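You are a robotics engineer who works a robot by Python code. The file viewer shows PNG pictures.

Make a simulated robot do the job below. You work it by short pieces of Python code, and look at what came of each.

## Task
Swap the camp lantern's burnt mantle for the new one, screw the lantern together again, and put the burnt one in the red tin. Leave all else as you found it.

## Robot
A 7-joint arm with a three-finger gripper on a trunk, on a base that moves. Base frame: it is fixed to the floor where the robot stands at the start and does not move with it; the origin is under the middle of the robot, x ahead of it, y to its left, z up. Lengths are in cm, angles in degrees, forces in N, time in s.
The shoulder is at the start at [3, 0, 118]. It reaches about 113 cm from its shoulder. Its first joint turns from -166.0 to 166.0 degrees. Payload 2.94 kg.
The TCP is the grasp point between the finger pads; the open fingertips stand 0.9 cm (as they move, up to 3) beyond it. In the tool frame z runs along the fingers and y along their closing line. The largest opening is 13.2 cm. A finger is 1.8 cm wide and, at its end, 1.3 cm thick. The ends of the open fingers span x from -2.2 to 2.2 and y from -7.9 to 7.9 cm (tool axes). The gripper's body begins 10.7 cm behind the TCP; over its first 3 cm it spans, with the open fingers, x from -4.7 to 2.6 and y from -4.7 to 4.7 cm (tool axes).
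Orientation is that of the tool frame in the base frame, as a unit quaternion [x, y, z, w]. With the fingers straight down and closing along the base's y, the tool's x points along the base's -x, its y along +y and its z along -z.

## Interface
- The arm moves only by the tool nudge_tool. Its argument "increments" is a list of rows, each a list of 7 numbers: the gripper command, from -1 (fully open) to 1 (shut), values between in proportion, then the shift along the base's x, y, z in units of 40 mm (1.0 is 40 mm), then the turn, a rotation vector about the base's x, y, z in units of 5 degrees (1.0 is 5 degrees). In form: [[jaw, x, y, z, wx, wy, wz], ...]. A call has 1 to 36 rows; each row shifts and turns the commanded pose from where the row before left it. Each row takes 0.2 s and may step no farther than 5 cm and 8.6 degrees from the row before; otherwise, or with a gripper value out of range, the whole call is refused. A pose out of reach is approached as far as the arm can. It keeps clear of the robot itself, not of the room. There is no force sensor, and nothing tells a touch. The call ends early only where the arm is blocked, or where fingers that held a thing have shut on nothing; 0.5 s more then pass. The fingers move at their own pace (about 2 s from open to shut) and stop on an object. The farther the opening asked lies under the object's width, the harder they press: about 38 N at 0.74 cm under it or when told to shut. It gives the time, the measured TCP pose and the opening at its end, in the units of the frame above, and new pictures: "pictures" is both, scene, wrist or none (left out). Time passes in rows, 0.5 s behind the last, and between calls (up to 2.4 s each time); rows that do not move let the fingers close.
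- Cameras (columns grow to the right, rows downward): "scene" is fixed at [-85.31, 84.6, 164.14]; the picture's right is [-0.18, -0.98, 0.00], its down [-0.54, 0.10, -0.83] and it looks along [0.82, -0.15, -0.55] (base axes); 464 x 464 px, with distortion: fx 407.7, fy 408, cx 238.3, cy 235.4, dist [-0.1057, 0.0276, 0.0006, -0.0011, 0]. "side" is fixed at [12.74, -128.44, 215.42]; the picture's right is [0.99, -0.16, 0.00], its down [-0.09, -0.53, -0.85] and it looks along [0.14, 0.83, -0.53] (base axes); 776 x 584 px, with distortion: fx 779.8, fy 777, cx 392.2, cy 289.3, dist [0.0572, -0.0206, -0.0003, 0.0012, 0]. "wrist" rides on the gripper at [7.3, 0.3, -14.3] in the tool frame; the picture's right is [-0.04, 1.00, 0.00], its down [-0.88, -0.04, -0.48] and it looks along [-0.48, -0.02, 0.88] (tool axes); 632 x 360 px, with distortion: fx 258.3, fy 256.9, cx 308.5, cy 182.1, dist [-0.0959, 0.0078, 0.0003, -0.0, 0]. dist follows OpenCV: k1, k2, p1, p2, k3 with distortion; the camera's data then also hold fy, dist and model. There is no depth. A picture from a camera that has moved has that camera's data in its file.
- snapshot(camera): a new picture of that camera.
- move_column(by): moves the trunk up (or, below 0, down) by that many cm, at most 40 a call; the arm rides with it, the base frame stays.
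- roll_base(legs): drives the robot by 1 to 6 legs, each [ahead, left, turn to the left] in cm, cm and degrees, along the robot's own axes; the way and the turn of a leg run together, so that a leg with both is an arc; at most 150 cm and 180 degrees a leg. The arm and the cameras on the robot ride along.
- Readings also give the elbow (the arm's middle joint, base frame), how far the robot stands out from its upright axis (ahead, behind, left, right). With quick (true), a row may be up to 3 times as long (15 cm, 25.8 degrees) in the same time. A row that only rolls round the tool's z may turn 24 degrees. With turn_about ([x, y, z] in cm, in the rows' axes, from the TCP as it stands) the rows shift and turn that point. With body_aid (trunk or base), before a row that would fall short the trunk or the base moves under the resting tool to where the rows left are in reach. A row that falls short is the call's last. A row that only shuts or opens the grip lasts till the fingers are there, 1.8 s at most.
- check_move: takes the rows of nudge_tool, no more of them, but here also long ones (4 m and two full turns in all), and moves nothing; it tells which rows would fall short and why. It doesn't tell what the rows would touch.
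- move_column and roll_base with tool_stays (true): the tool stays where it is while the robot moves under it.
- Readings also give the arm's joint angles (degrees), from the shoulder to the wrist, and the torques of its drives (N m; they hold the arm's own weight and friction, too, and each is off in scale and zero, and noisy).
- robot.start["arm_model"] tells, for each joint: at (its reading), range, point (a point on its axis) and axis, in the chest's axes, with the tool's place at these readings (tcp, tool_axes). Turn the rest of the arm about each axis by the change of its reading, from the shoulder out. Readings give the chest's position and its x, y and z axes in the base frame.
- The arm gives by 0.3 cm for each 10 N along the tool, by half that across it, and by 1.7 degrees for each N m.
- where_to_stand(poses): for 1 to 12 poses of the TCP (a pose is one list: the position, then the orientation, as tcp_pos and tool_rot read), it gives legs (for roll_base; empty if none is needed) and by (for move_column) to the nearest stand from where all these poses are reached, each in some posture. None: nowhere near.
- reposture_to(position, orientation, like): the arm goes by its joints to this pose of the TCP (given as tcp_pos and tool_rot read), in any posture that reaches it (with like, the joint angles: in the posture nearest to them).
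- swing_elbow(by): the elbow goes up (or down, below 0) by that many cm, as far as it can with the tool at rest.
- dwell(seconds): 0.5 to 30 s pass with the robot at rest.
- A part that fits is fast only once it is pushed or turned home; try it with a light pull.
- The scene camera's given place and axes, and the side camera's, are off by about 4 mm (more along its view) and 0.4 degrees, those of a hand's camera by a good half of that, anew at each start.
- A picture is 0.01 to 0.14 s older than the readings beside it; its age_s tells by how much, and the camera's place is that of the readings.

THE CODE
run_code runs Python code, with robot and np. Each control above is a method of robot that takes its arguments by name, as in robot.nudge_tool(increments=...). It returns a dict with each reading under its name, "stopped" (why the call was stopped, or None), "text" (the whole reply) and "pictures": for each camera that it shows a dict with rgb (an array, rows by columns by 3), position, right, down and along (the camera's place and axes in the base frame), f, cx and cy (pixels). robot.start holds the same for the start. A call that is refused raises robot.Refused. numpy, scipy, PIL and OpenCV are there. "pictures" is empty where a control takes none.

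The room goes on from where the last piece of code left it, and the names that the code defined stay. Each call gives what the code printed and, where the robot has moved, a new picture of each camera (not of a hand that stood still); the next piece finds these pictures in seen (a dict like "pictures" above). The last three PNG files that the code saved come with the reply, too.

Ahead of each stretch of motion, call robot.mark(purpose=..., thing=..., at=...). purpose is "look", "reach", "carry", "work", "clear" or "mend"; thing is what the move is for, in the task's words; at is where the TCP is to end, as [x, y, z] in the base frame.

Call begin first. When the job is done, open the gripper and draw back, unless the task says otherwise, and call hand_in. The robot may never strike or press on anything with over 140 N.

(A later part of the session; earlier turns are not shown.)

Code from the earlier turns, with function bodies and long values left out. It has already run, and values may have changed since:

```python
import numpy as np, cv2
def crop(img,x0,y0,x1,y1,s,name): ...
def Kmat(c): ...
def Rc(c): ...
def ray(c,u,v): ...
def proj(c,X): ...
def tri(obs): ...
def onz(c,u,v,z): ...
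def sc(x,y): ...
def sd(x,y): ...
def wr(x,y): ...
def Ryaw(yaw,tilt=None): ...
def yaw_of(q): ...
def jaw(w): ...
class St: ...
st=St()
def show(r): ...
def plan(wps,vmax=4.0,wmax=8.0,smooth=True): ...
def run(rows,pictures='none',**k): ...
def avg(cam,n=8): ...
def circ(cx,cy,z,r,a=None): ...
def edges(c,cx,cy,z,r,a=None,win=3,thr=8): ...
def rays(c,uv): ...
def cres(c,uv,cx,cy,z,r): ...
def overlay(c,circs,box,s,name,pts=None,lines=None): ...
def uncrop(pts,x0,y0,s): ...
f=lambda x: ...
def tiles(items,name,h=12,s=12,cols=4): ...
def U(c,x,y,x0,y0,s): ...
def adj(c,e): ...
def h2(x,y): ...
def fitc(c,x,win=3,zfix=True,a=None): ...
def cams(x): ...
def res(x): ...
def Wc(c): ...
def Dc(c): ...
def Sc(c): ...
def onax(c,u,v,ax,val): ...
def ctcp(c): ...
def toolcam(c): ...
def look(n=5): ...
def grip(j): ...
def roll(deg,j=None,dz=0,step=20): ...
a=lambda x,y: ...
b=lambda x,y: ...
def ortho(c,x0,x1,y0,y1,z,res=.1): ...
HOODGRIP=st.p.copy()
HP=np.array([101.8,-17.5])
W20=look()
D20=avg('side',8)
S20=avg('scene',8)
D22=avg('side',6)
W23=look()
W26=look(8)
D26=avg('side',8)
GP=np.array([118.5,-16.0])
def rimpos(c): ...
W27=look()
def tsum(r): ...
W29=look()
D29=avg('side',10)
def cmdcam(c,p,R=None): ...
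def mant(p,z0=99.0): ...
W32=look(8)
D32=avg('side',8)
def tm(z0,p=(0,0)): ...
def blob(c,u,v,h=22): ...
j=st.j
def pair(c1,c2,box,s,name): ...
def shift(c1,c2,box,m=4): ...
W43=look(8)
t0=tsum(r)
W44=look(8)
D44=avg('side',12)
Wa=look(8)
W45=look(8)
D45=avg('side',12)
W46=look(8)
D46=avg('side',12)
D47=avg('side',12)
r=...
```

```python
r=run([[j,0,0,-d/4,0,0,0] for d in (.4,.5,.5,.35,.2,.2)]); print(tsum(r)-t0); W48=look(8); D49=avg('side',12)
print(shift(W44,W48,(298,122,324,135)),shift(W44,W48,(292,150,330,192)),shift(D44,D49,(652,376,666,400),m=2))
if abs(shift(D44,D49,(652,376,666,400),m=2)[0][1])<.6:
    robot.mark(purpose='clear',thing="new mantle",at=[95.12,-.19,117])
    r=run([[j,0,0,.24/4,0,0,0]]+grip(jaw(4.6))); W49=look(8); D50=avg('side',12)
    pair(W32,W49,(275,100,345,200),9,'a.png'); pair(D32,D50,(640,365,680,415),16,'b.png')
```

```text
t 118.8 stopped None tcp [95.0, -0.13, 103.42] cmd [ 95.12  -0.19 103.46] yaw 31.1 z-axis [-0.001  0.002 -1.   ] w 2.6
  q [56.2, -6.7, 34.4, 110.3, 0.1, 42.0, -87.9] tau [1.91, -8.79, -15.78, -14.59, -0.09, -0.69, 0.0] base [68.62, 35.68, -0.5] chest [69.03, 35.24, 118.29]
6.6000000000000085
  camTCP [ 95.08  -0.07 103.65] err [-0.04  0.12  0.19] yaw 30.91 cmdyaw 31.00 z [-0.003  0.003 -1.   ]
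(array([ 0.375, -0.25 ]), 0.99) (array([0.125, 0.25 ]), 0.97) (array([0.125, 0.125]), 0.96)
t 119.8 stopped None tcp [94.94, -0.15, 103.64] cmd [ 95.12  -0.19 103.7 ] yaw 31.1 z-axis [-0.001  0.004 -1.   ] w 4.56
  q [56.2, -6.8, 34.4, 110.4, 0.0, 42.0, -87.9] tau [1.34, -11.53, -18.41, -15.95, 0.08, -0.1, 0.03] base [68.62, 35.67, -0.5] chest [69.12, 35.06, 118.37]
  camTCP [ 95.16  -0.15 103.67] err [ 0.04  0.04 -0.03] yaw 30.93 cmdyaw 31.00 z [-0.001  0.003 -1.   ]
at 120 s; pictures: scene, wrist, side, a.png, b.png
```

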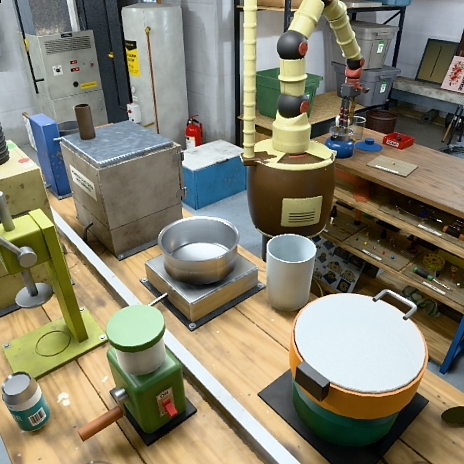

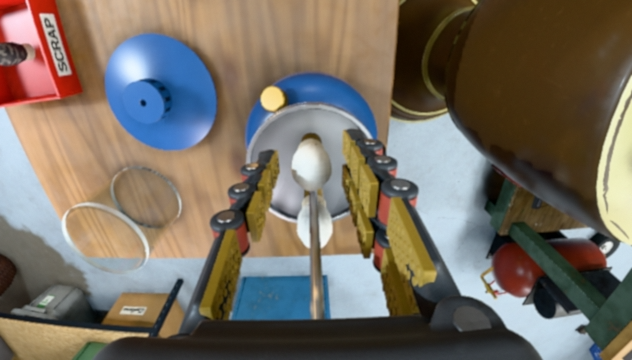

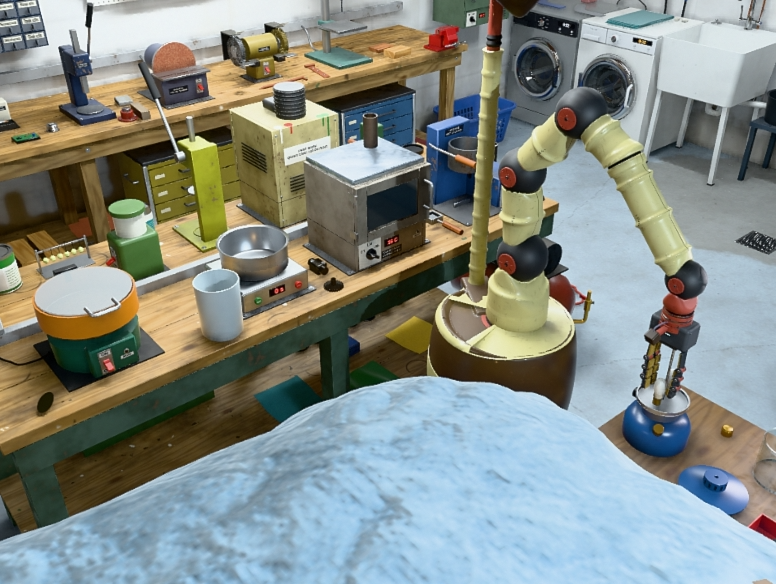

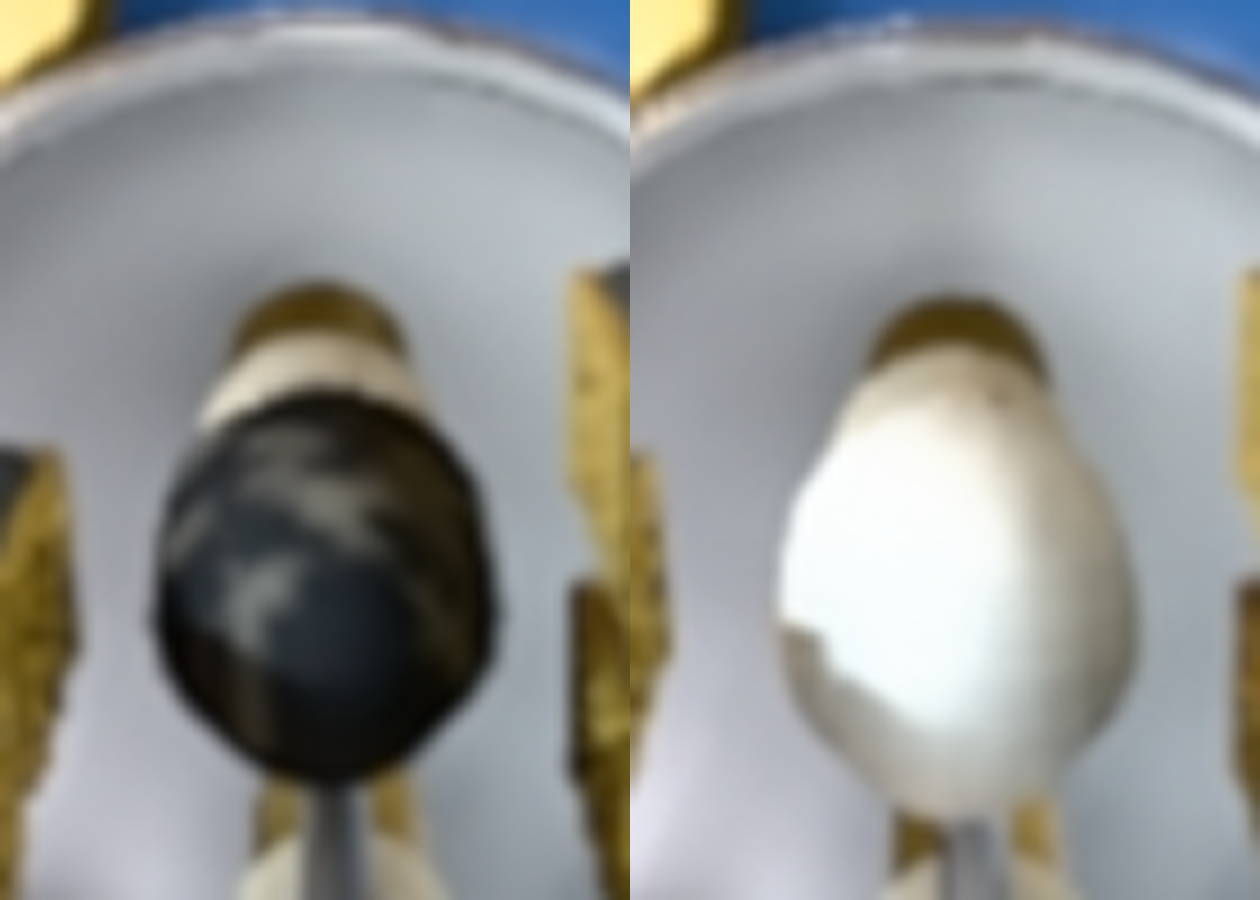

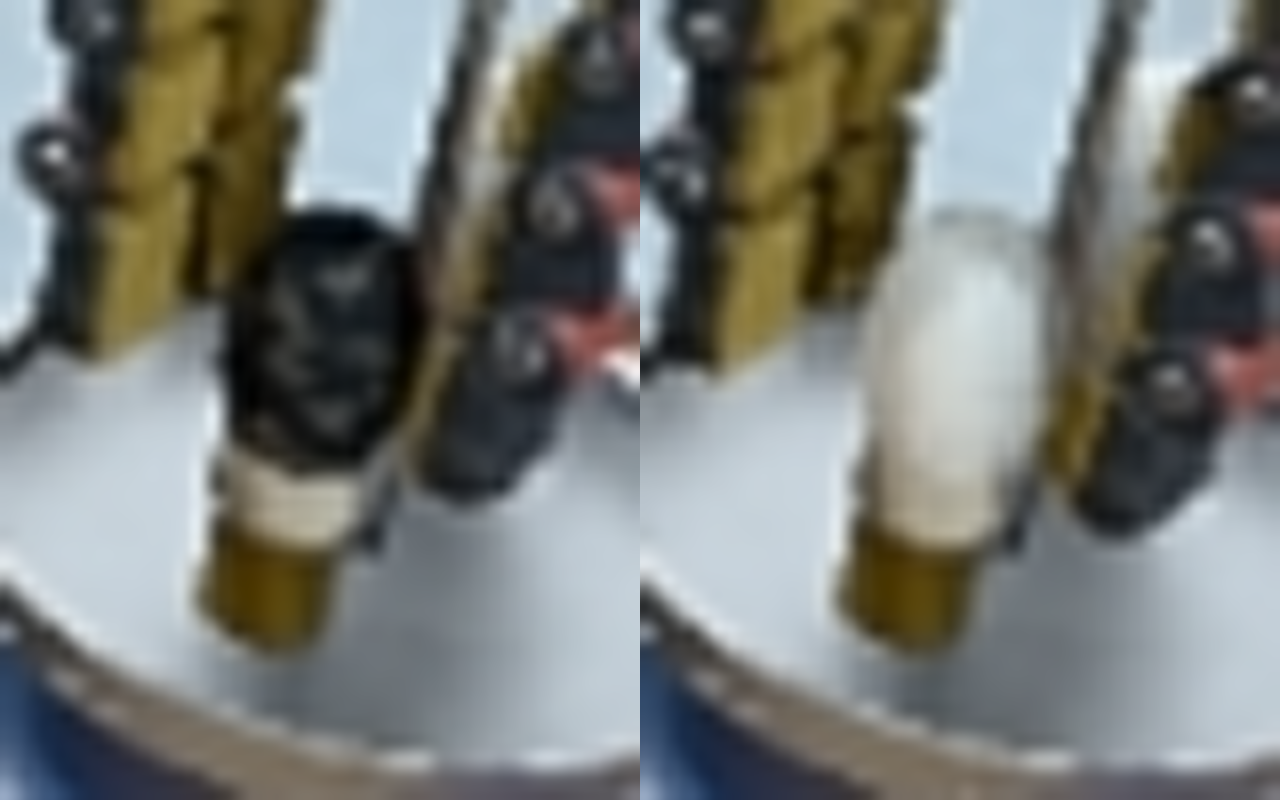

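```python
robot.mark(purpose='reach',thing="camp lantern's glass globe",at=[*GP,93.8])
p=st.p[:2].copy()
rows=plan([((*p,116.5),0,None),((97,-1.5,119.3),-6,None),((107,-8,118),-30,jaw(10)),((116,-14,111),-30,-1),((*GP,103),-18.67,None),((*GP,99),0,None)],vmax=3.6,wmax=8.4)
r=run(rows); W50=look(); D51=avg('side',12)
overlay(toolcam(W50),[(-.05,.05,3.45,5.5),(-.05,.05,13.6,5.5)],(190,35,430,245),4,'a.png'); pair(D29,D51,(635,340,695,420),11,'b.png')
```

```text
t 123.9 stopped None tcp [118.21, -15.88, 98.79] cmd [118.5 -16.   99. ] yaw -53.7 z-axis [-0.004 -0.003 -1.   ] w 13.15
  q [47.1, 31.5, 24.0, 70.1, -0.2, 54.2, 6.3] tau [1.87, -25.21, -24.08, -18.07, 0.35, -0.25, -0.03] base [68.62, 35.68, -0.5] chest [69.23, 34.96, 118.21]
  camTCP [118.39 -15.82  98.87] err [-0.11  0.18 -0.13] yaw -53.89 cmdyaw -53.67 z [-0.003 -0.001 -1.   ]
at 124 s; pictures: scene, wrist, side, a.png, b.png
```

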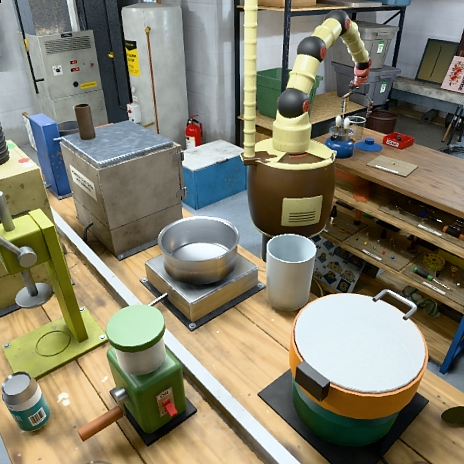

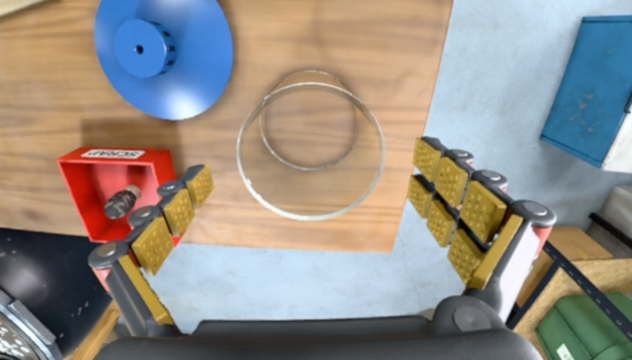

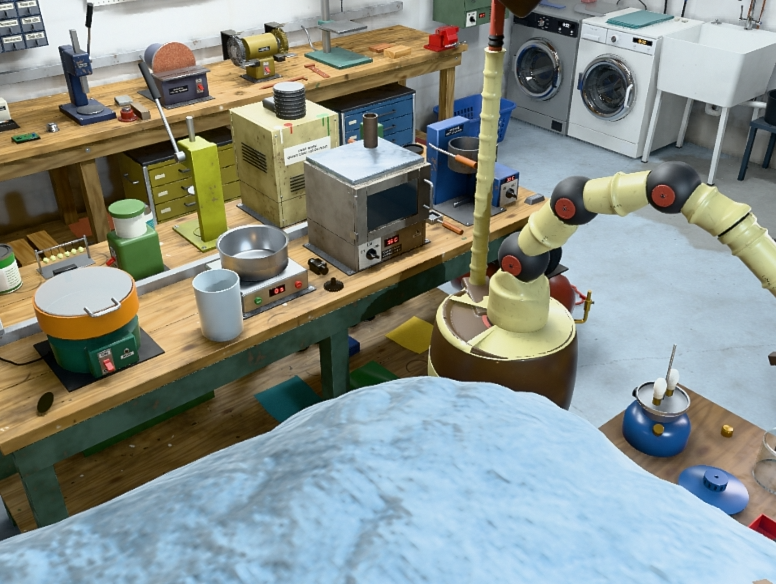

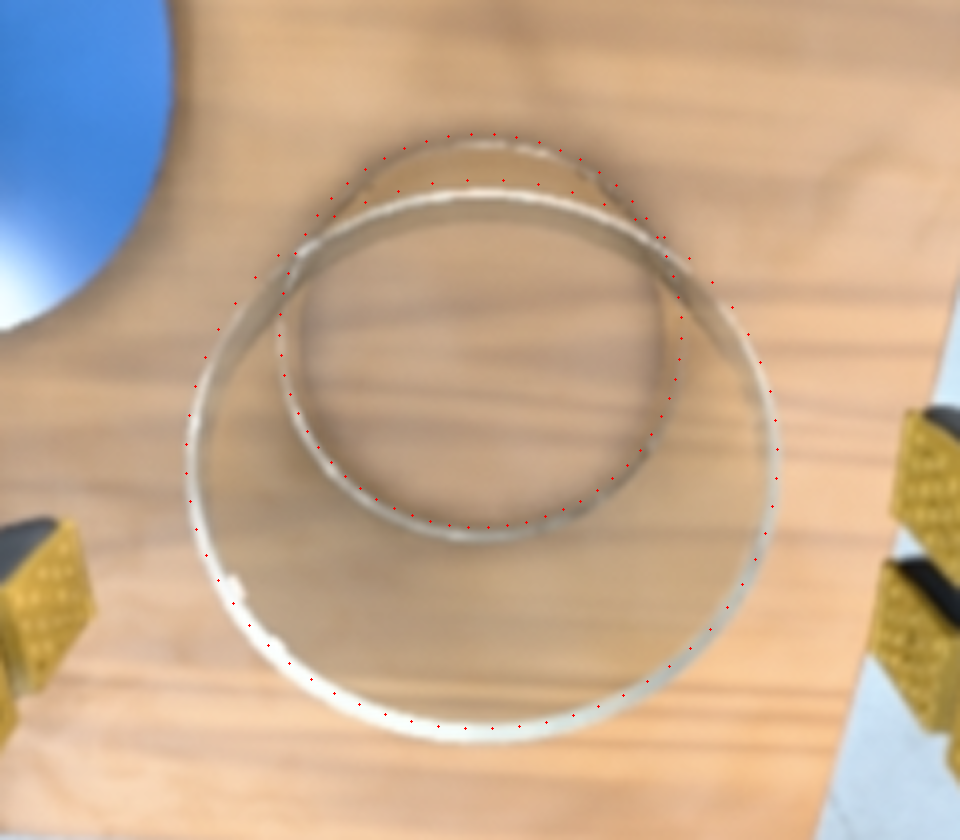

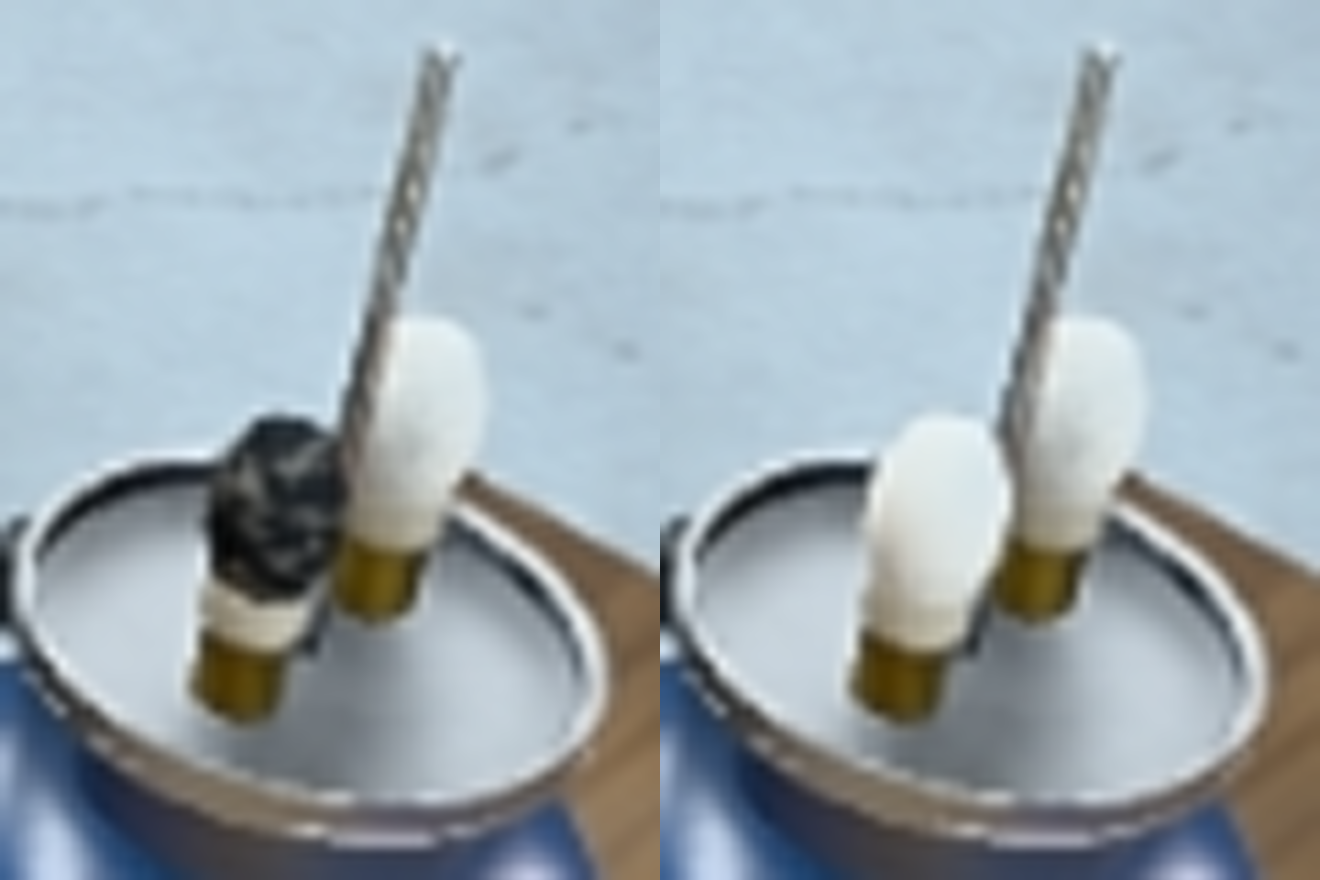

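```python
r=run(plan([((GP[0]+.05,GP[1]-.06,93.8),0,jaw(12.6))],vmax=2.2)+grip(jaw(10.5))); W52=look(8); j=st.j
print(rimpos(W52),rimpos(W29),shift(W29,W52,(270,245,350,270)),shift(W29,W52,(270,85,350,108)),shift(W29,W52,(205,150,235,215)),shift(W29,W52,(265,165,355,198)))
pair(W29,W52,(200,55,420,275),3,'a.png')
```

```text
t 125.8 stopped None tcp [118.39, -15.94, 93.51] cmd [118.55 -16.06  93.8 ] yaw -53.8 z-axis [-0.001  0.003 -1.   ] w 10.81
  q [47.2, 35.0, 25.6, 69.2, 0.2, 50.1, 6.0] tau [1.32, -25.03, -24.47, -17.94, 0.06, 0.02, 0.01] base [68.62, 35.68, -0.5] chest [69.24, 34.95, 118.2]
  camTCP [118.55 -16.07  93.53] err [ 0.   -0.01 -0.27] yaw -53.82 cmdyaw -53.67 z [-0.001  0.003 -1.   ]
(array([ 0.13,  0.09, -1.75,  5.35]), 54) (array([-0.13,  0.04, -1.75,  5.58]), 54) (array([-0.125,  1.5  ]), 0.98) (array([ 0.  , -0.75]), 0.98) (array([-1.   ,  0.625]), 0.96) (array([-0.125,  1.   ]), 0.95)
at 126 s; pictures: scene, wrist, side, a.png
```

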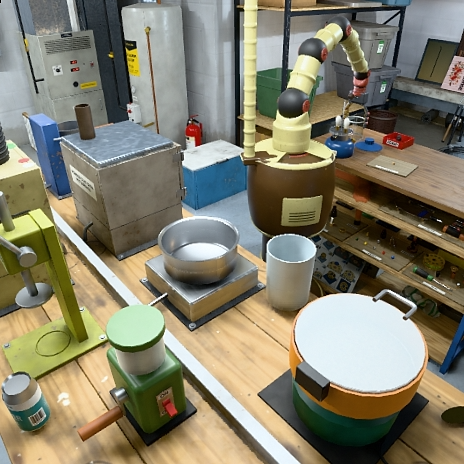

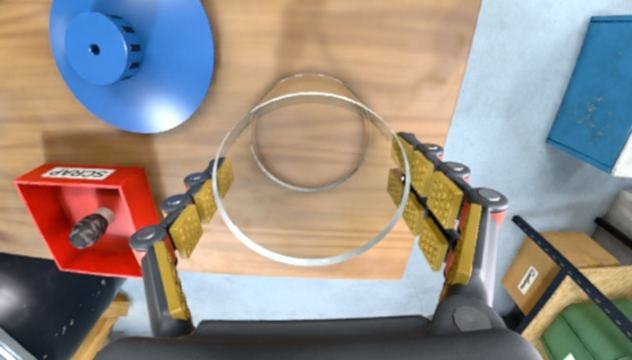

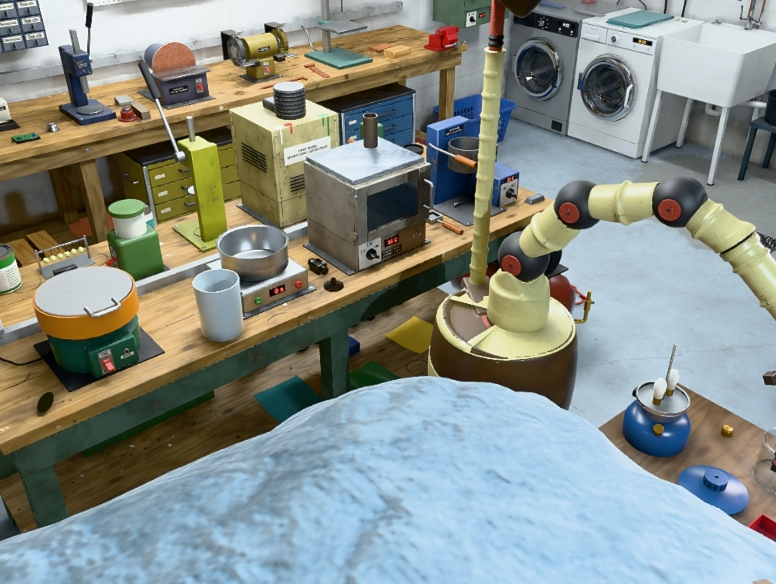

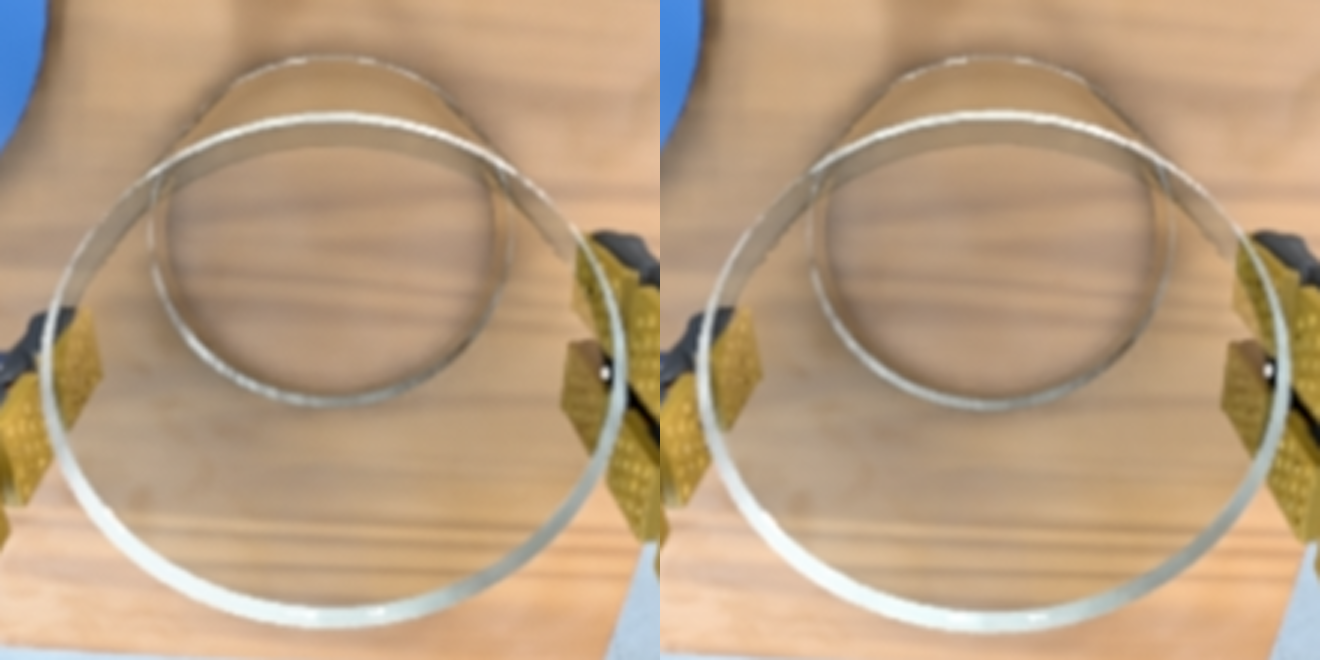

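```python
robot.mark(purpose='carry',thing="camp lantern's glass globe",at=[97.22,1.21,105.15])
p=st.p[:2].copy()
rows=plan([((*p,110),0,None),((117.5,-15.2,117),0,None),((111,-10,124),0,None),((100,-1,125),0,None),((97.22,1.21,123),0,None),((97.22,1.21,115),0,None)],vmax=3.0)
r=run(rows); W53=look(); print(shift(W52,W53,(270,245,350,270)),shift(W52,W53,(205,150,235,215)))
if abs(r['gripper_width']-10.83)<.15 and np.abs(shift(W52,W53,(205,150,235,215))[0]).max()<2:
    r=run(plan([((97.22,1.21,108.3),0,None)],vmax=2.0)); W54=look(8); D54=avg('side',8)
    print(shift(W27,W54,(290,44,336,70)),shift(W27,W54,(322,118,362,168)),shift(W27,W54,(302,205,322,230)))
    pair(W27,W54,(240,40,380,235),5,'a.png')
```

```text
t 131.0 stopped None tcp [97.08, 1.38, 114.79] cmd [ 97.22   1.21 115.  ] yaw -53.7 z-axis [-0.001  0.007 -1.   ] w 10.81
  q [52.8, -12.1, 27.2, 107.7, 0.1, 57.2, 0.4] tau [1.25, -9.69, -18.58, -19.61, 0.23, -0.21, 0.03] base [68.62, 35.68, -0.5] chest [69.04, 35.13, 118.28]
  camTCP [ 97.14   1.3  114.82] err [-0.08  0.09 -0.18] yaw -53.85 cmdyaw -53.67 z [-0.     0.003 -1.   ]
(array([0.125, 0.   ]), 0.86) (array([0., 0.]), 0.89)
t 132.8 stopped None tcp [96.91, 1.27, 108.15] cmd [ 97.22   1.21 108.3 ] yaw -53.7 z-axis [-0.001  0.007 -1.   ] w 10.81
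  q [53.0, -9.6, 31.7, 109.8, 0.2, 48.2, 0.1] tau [1.1, -10.53, -18.81, -18.6, 0.21, -0.18, 0.0] base [68.62, 35.68, -0.5] chest [69.04, 35.12, 118.28]
  camTCP [ 97.13   1.25 108.27] err [-0.09  0.04 -0.03] yaw -53.87 cmdyaw -53.67 z [-0.     0.002 -1.   ]
(array([0.5, 1. ]), 0.98) (array([0.875, 0.375]), 0.98) (array([ 2.25, -0.5 ]), 0.98)
at 133 s; pictures: scene, wrist, side, a.png
```

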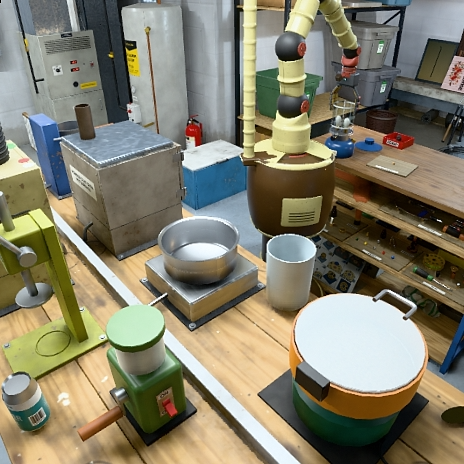

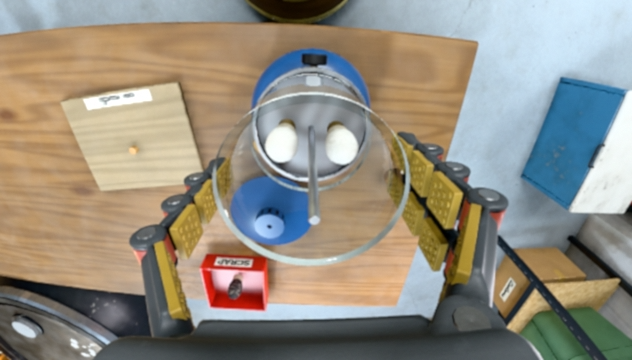

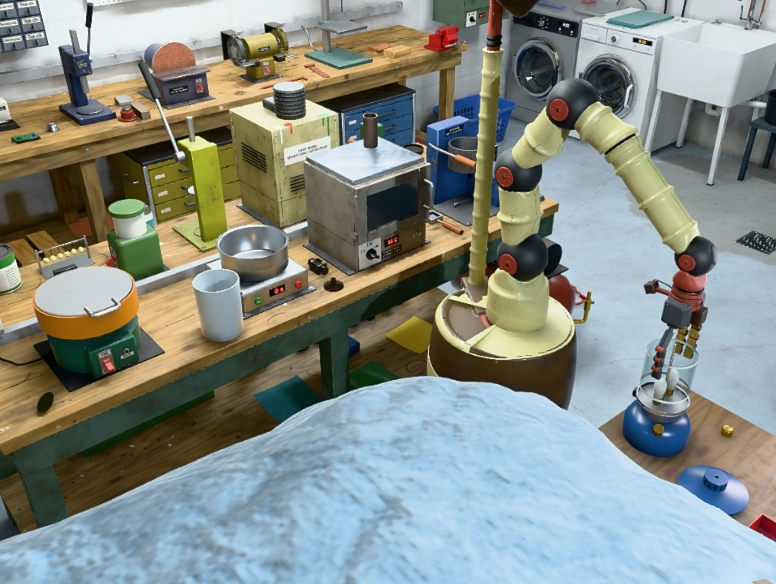

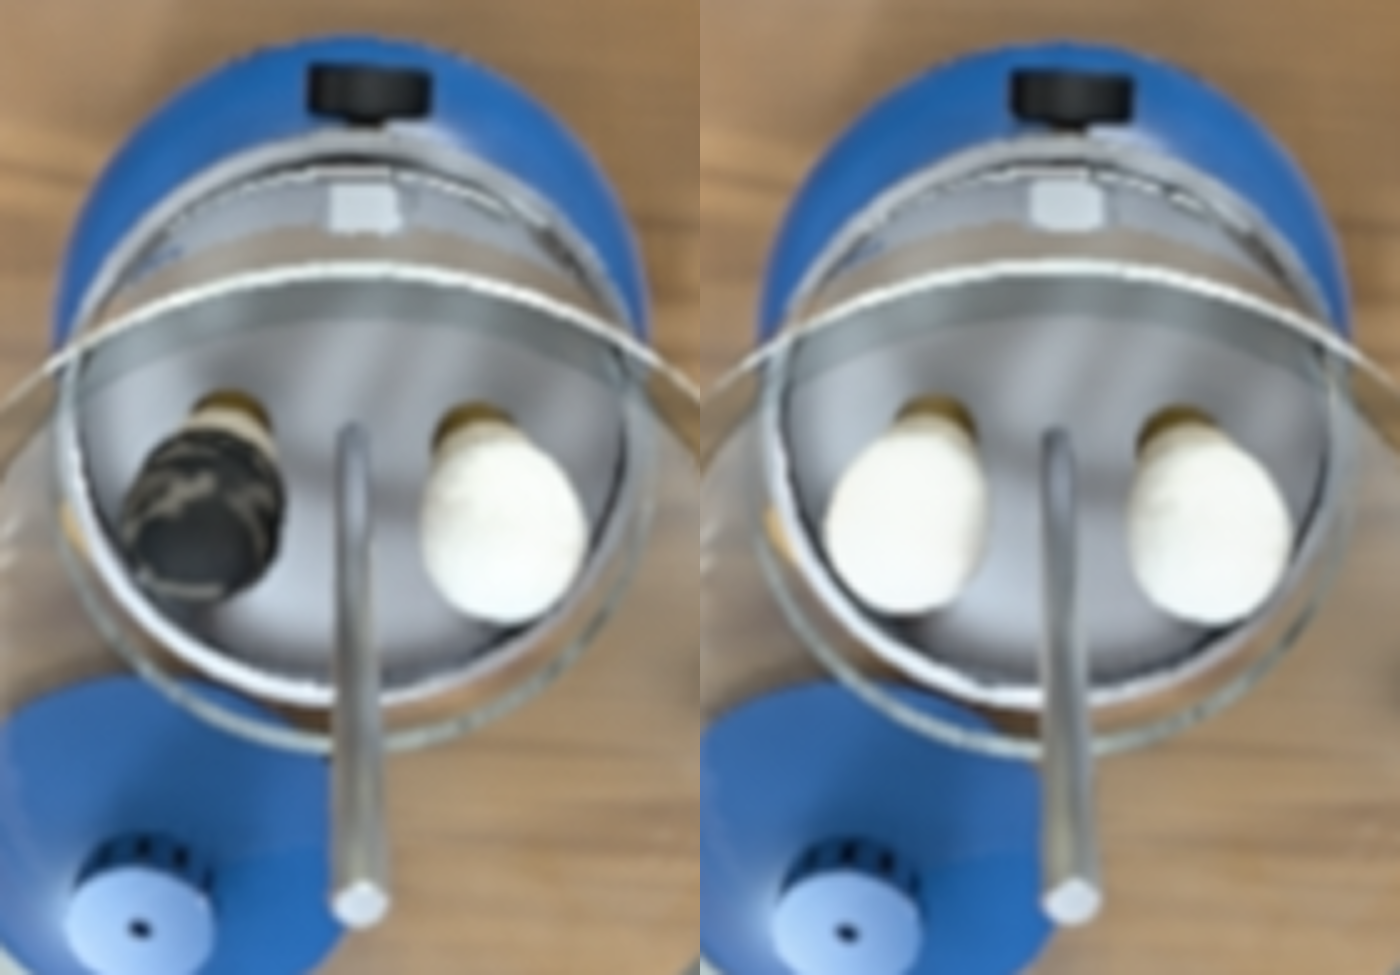

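```python
t0=tsum(r)
r=run([[j,.1/4,.06/4,-.6/4,0,0,0]]+[[j,0,0,-d/4,0,0,0] for d in (.9,.6,.35,.2)]); t1=tsum(r); print(t1-t0)
if t1-t0<4.5:
    r=run([[j,0,0,-d/4,0,0,0] for d in (.25,.2,.15)]); print(tsum(r)-t1)
W55=look(8); D55=avg('side',8)
print(shift(W26,W55,(290,44,336,70)),shift(W26,W55,(326,125,366,182)),shift(W52,W55,(205,150,235,215)))
pair(W26,W55,(200,40,420,275),3,'a.png'); pair(D26,D55,(630,340,702,425),9,'b.png')
```

```text
t 134.2 stopped None tcp [97.04, 1.27, 105.44] cmd [ 97.32   1.27 105.65] yaw -53.7 z-axis [-0.001  0.007 -1.   ] w 10.81
  q [52.9, -8.0, 33.5, 109.9, 0.2, 44.7, 0.2] tau [1.24, -11.25, -19.0, -17.83, 0.21, -0.18, 0.03] base [68.62, 35.68, -0.5] chest [69.06, 35.1, 118.28]
-0.14000000000000057
t 135.2 stopped None tcp [97.04, 1.19, 104.91] cmd [ 97.32   1.27 105.05] yaw -53.7 z-axis [-0.001  0.007 -1.   ] w 10.81
  q [52.9, -7.8, 33.8, 110.0, 0.2, 44.0, 0.3] tau [1.2, -10.58, -17.4, -15.63, 0.13, -0.06, 0.14] base [68.62, 35.68, -0.5] chest [69.05, 35.11, 118.29]
4.469999999999999
  camTCP [ 97.11   1.28 105.08] err [-0.21  0.01  0.03] yaw -53.93 cmdyaw -53.67 z [ 0.     0.004 -1.   ]
(array([-1.75, -0.5 ]), 0.98) (array([-1.  , -0.25]), 0.98) (array([0., 0.]), 0.74)
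at 135 s; pictures: scene, wrist, side, a.png, b.png
```

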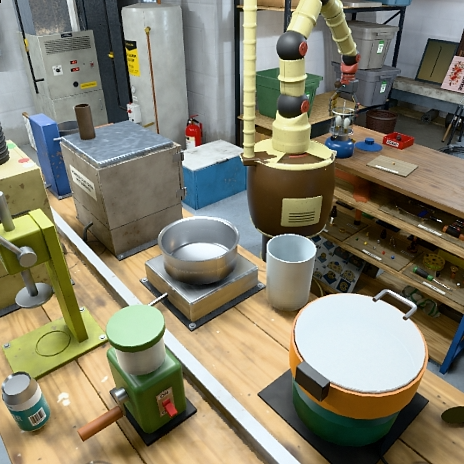

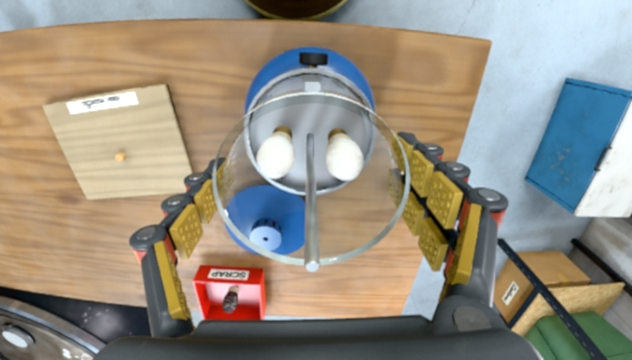

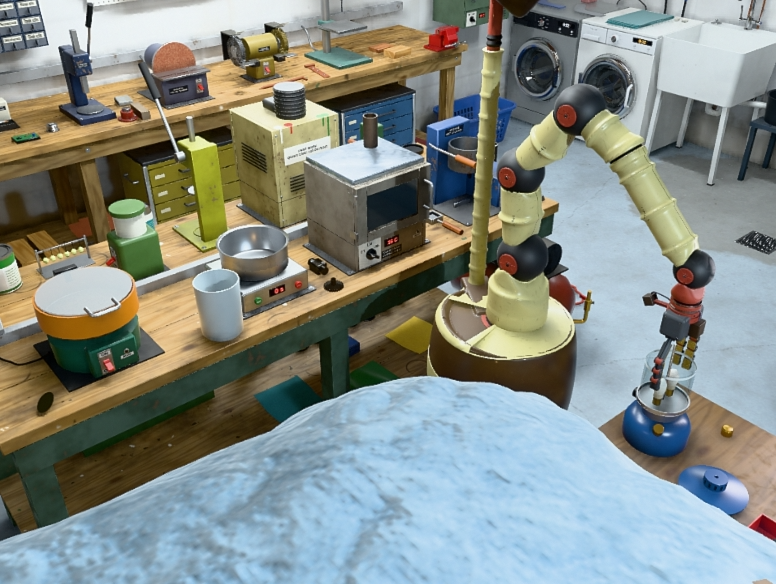

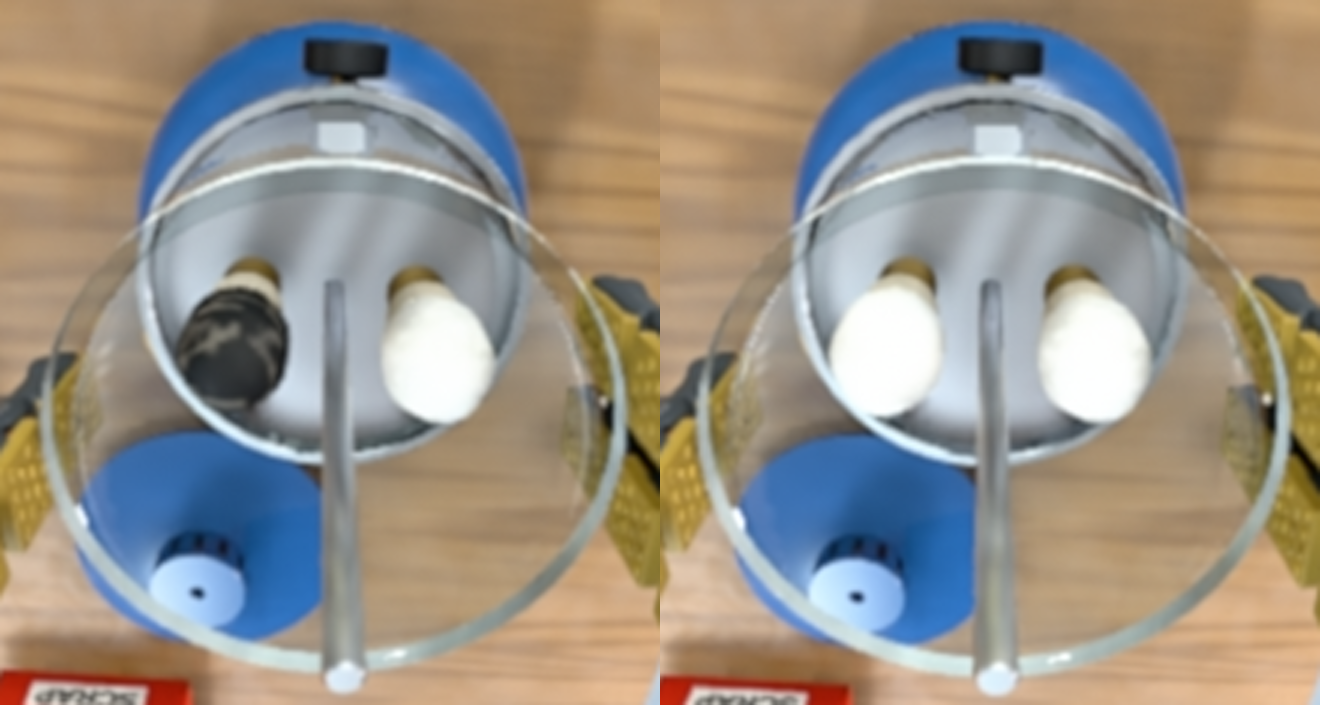

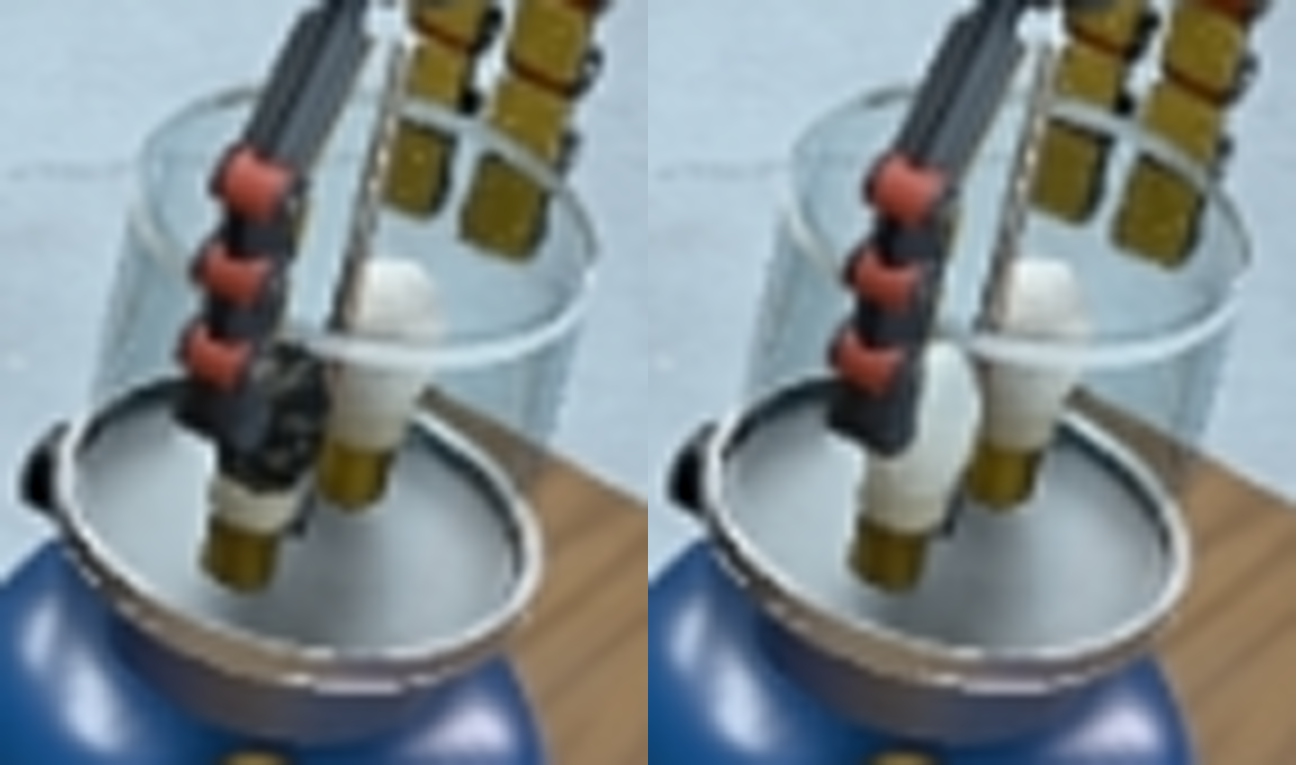

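```python
robot.mark(purpose='clear',thing="camp lantern's glass globe",at=[97.3,1.25,116])
r=run([[j,0,0,.08/4,0,0,0]]+grip(-1)); W56=look()
robot.mark(purpose='reach',thing="camp lantern's hood",at=[*HP,91.2])
rows=plan([((97.3,1.25,114),0,None),((97.8,-1,116.5),0,None),((100.5,-12,116),0,jaw(11)),((*HP,110),0,jaw(8.5)),((*HP,96),0,jaw(6.6)),((*HP,93),0,None)],vmax=4)
rows+= [[jaw(6.6),0,0,-d/4,0,0,0] for d in (.9,.55,.3)]
r=run(rows); W57=look(8); D57=avg('side',8)
print(shift(W23,W57,(302,160,322,180)),shift(W23,W57,(230,45,390,110)),shift(W20,W57,(302,160,322,180)))
pair(W20,W57,(210,40,410,235),3,'a.png'); pair(D22,D57,(630,340,702,425),9,'b.png')
```

```text
t 136.3 stopped None tcp [97.07, 1.43, 104.87] cmd [ 97.32   1.27 105.13] yaw -53.7 z-axis [-0.002  0.005 -1.   ] w 13.22
  q [52.8, -7.8, 33.8, 110.0, 0.1, 44.0, 0.3] tau [2.01, -10.89, -18.49, -16.68, 0.31, -0.17, -0.03] base [68.62, 35.68, -0.5] chest [69.05, 35.11, 118.28]
  camTCP [ 97.18   1.3  105.01] err [-0.14  0.03 -0.12] yaw -53.79 cmdyaw -53.67 z [-0.004  0.003 -1.   ]
t 140.3 stopped None tcp [101.61, -17.25, 91.19] cmd [101.8  -17.5   91.25] yaw -53.7 z-axis [-0.004  0.002 -1.   ] w 6.6
  q [59.9, 24.5, 33.0, 82.6, -0.2, 39.8, -6.5] tau [1.86, -22.53, -22.47, -15.7, 0.28, -0.17, -0.03] base [68.62, 35.68, -0.5] chest [69.01, 34.85, 118.2]
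  camTCP [101.59 -17.38  91.11] err [-0.21  0.12 -0.14] yaw -53.79 cmdyaw -53.67 z [-0.004  0.    -1.   ]
(array([-0.125,  0.   ]), 0.99) (array([0.  , 1.75]), 0.99) (array([0.5 , 1.75]), 0.96)
at 140 s; pictures: scene, wrist, side, a.png, b.png
```

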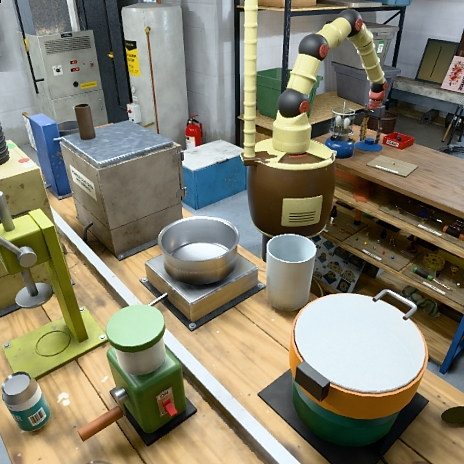

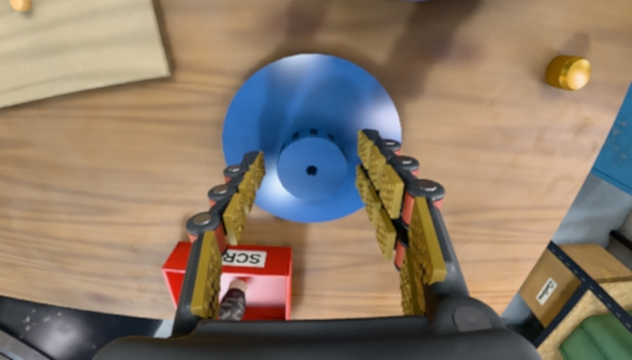

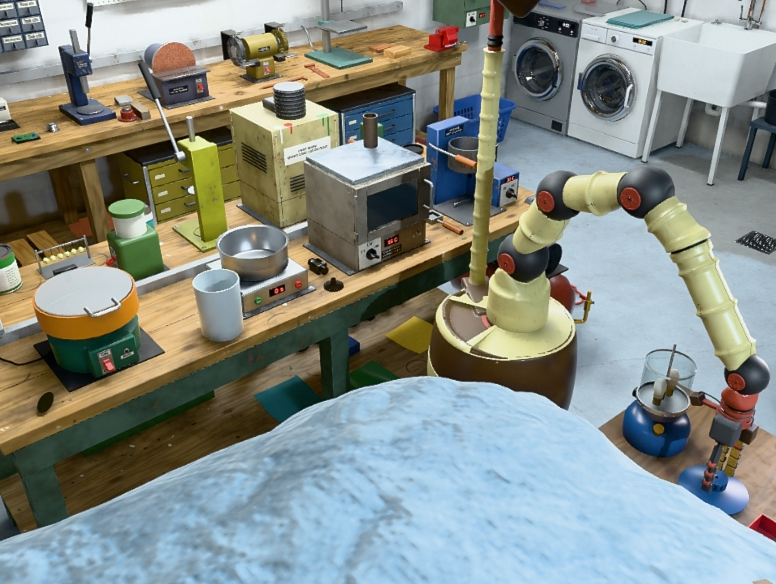

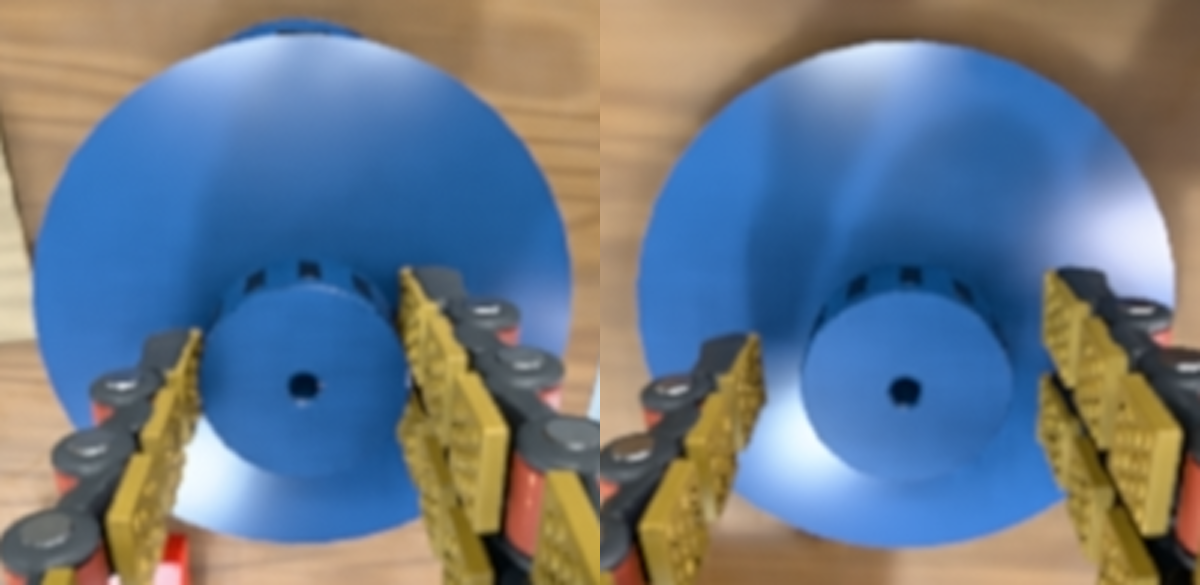

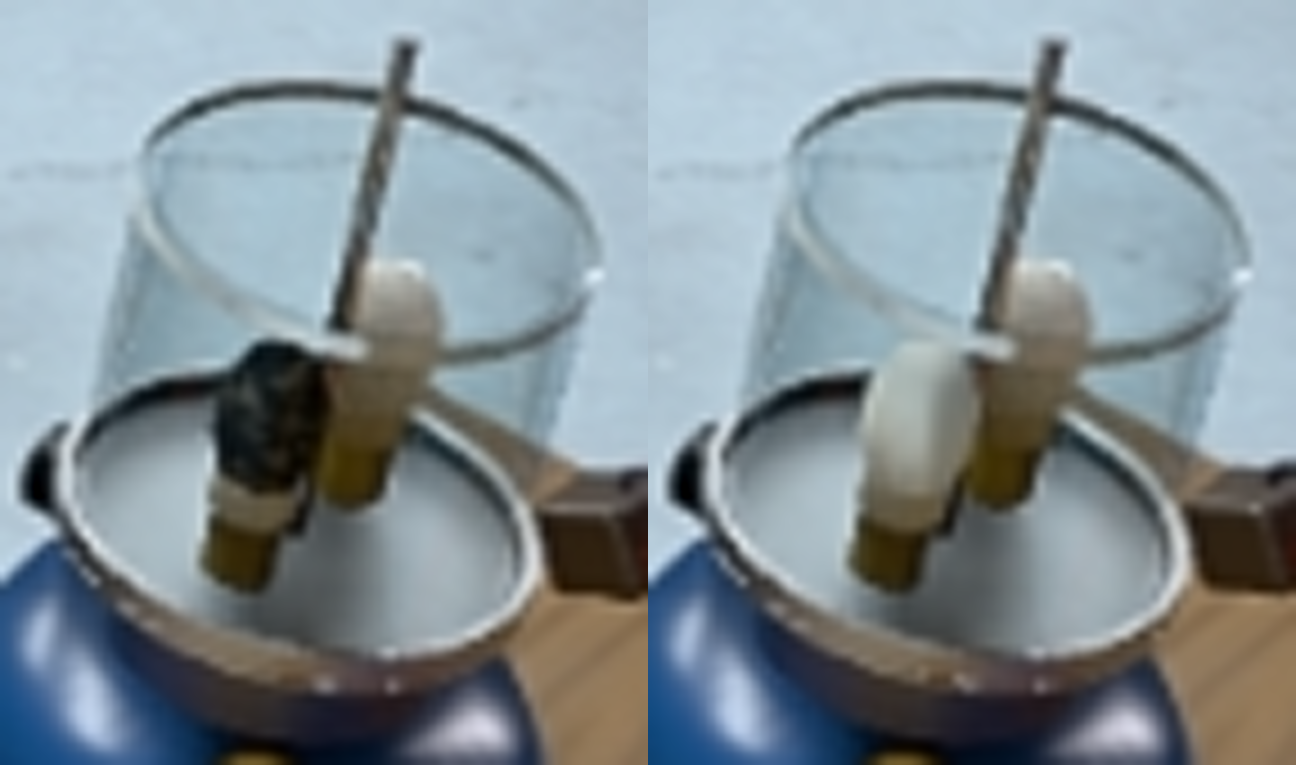

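```python
r=run([[jaw(6.0),.1/4,-.09/4,-.03/4,0,0,0]]+grip(jaw(4.0))); W58=look(8); j=st.j
print(shift(W20,W58,(302,160,322,180)),shift(W20,W58,(230,55,280,110)),shift(W20,W58,(280,205,340,228)))
robot.mark(purpose='carry',thing="camp lantern's hood",at=HOODGRIP.tolist())
p=st.p[:2].copy()
rows=plan([((*p,115),0,None),((100.5,-12,120.8),0,None),((97.5,0,120.8),0,None),((97.22,1.21,120.45),0,None)],vmax=3.5)
r=run(rows); W59=look(8); D59=avg('side',10); S59=avg('scene',8)
print('hood in hand',shift(W20,W59,(302,160,322,180)),shift(W20,W59,(280,205,340,228)))
print('card',shift(W20,W59,(120,70,215,100)),'corner',shift(W20,W59,(415,28,450,70)),'tank',shift(W20,W59,(285,42,335,52)))
print('side',shift(D20,D59,(642,314,716,356),m=3),'scene',shift(S20,S59,(328,82,364,100),m=3))
pair(W20,W59,(210,30,410,235),3,'a.png'); pair(D20,D59,(635,300,720,400),7,'b.png')
```

```text
t 141.7 stopped None tcp [101.69, -17.44, 91.14] cmd [101.9  -17.59  91.22] yaw -53.7 z-axis [-0.001 -0.002 -1.   ] w 4.71
  q [59.8, 24.6, 32.9, 82.4, -0.1, 39.8, -6.5] tau [1.28, -21.41, -21.32, -14.61, 0.34, -0.32, 0.02] base [68.62, 35.68, -0.5] chest [69.0, 34.87, 118.21]
  camTCP [101.77 -17.48  91.06] err [-0.13  0.11 -0.16] yaw -53.91 cmdyaw -53.67 z [-0.  0. -1.]
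(array([-0.375,  0.875]), 0.98) (array([0.125, 1.5  ]), 0.94) (array([0.125, 0.875]), 0.94)
t 145.2 stopped None tcp [97.01, 1.2, 120.07] cmd [ 97.22   1.21 120.45] yaw -53.7 z-axis [ 0.002 -0.001 -1.   ] w 4.71
  q [53.2, -13.4, 24.1, 105.0, 0.2, 64.1, 0.0] tau [2.47, -8.89, -18.46, -20.86, 0.36, -0.15, -0.05] base [68.62, 35.67, -0.5] chest [69.07, 35.16, 118.27]
  camTCP [ 97.11   1.22 120.32] err [-0.11  0.01 -0.13] yaw -53.86 cmdyaw -53.67 z [ 0.001 -0.001 -1.   ]
hood in hand (array([-0.375,  0.75 ]), 0.97) (array([0.625, 0.625]), 0.99)
card (array([ 1.5  , -0.125]), 0.98) corner (array([ 2.375, -0.875]), 0.99) tank (array([-0.25,  1.25]), 0.79)
side (array([-0.5 ,  1.75]), 0.93) scene (array([0.875, 0.375]), 0.87)
at 145 s; pictures: scene, wrist, side, a.png, b.png
```

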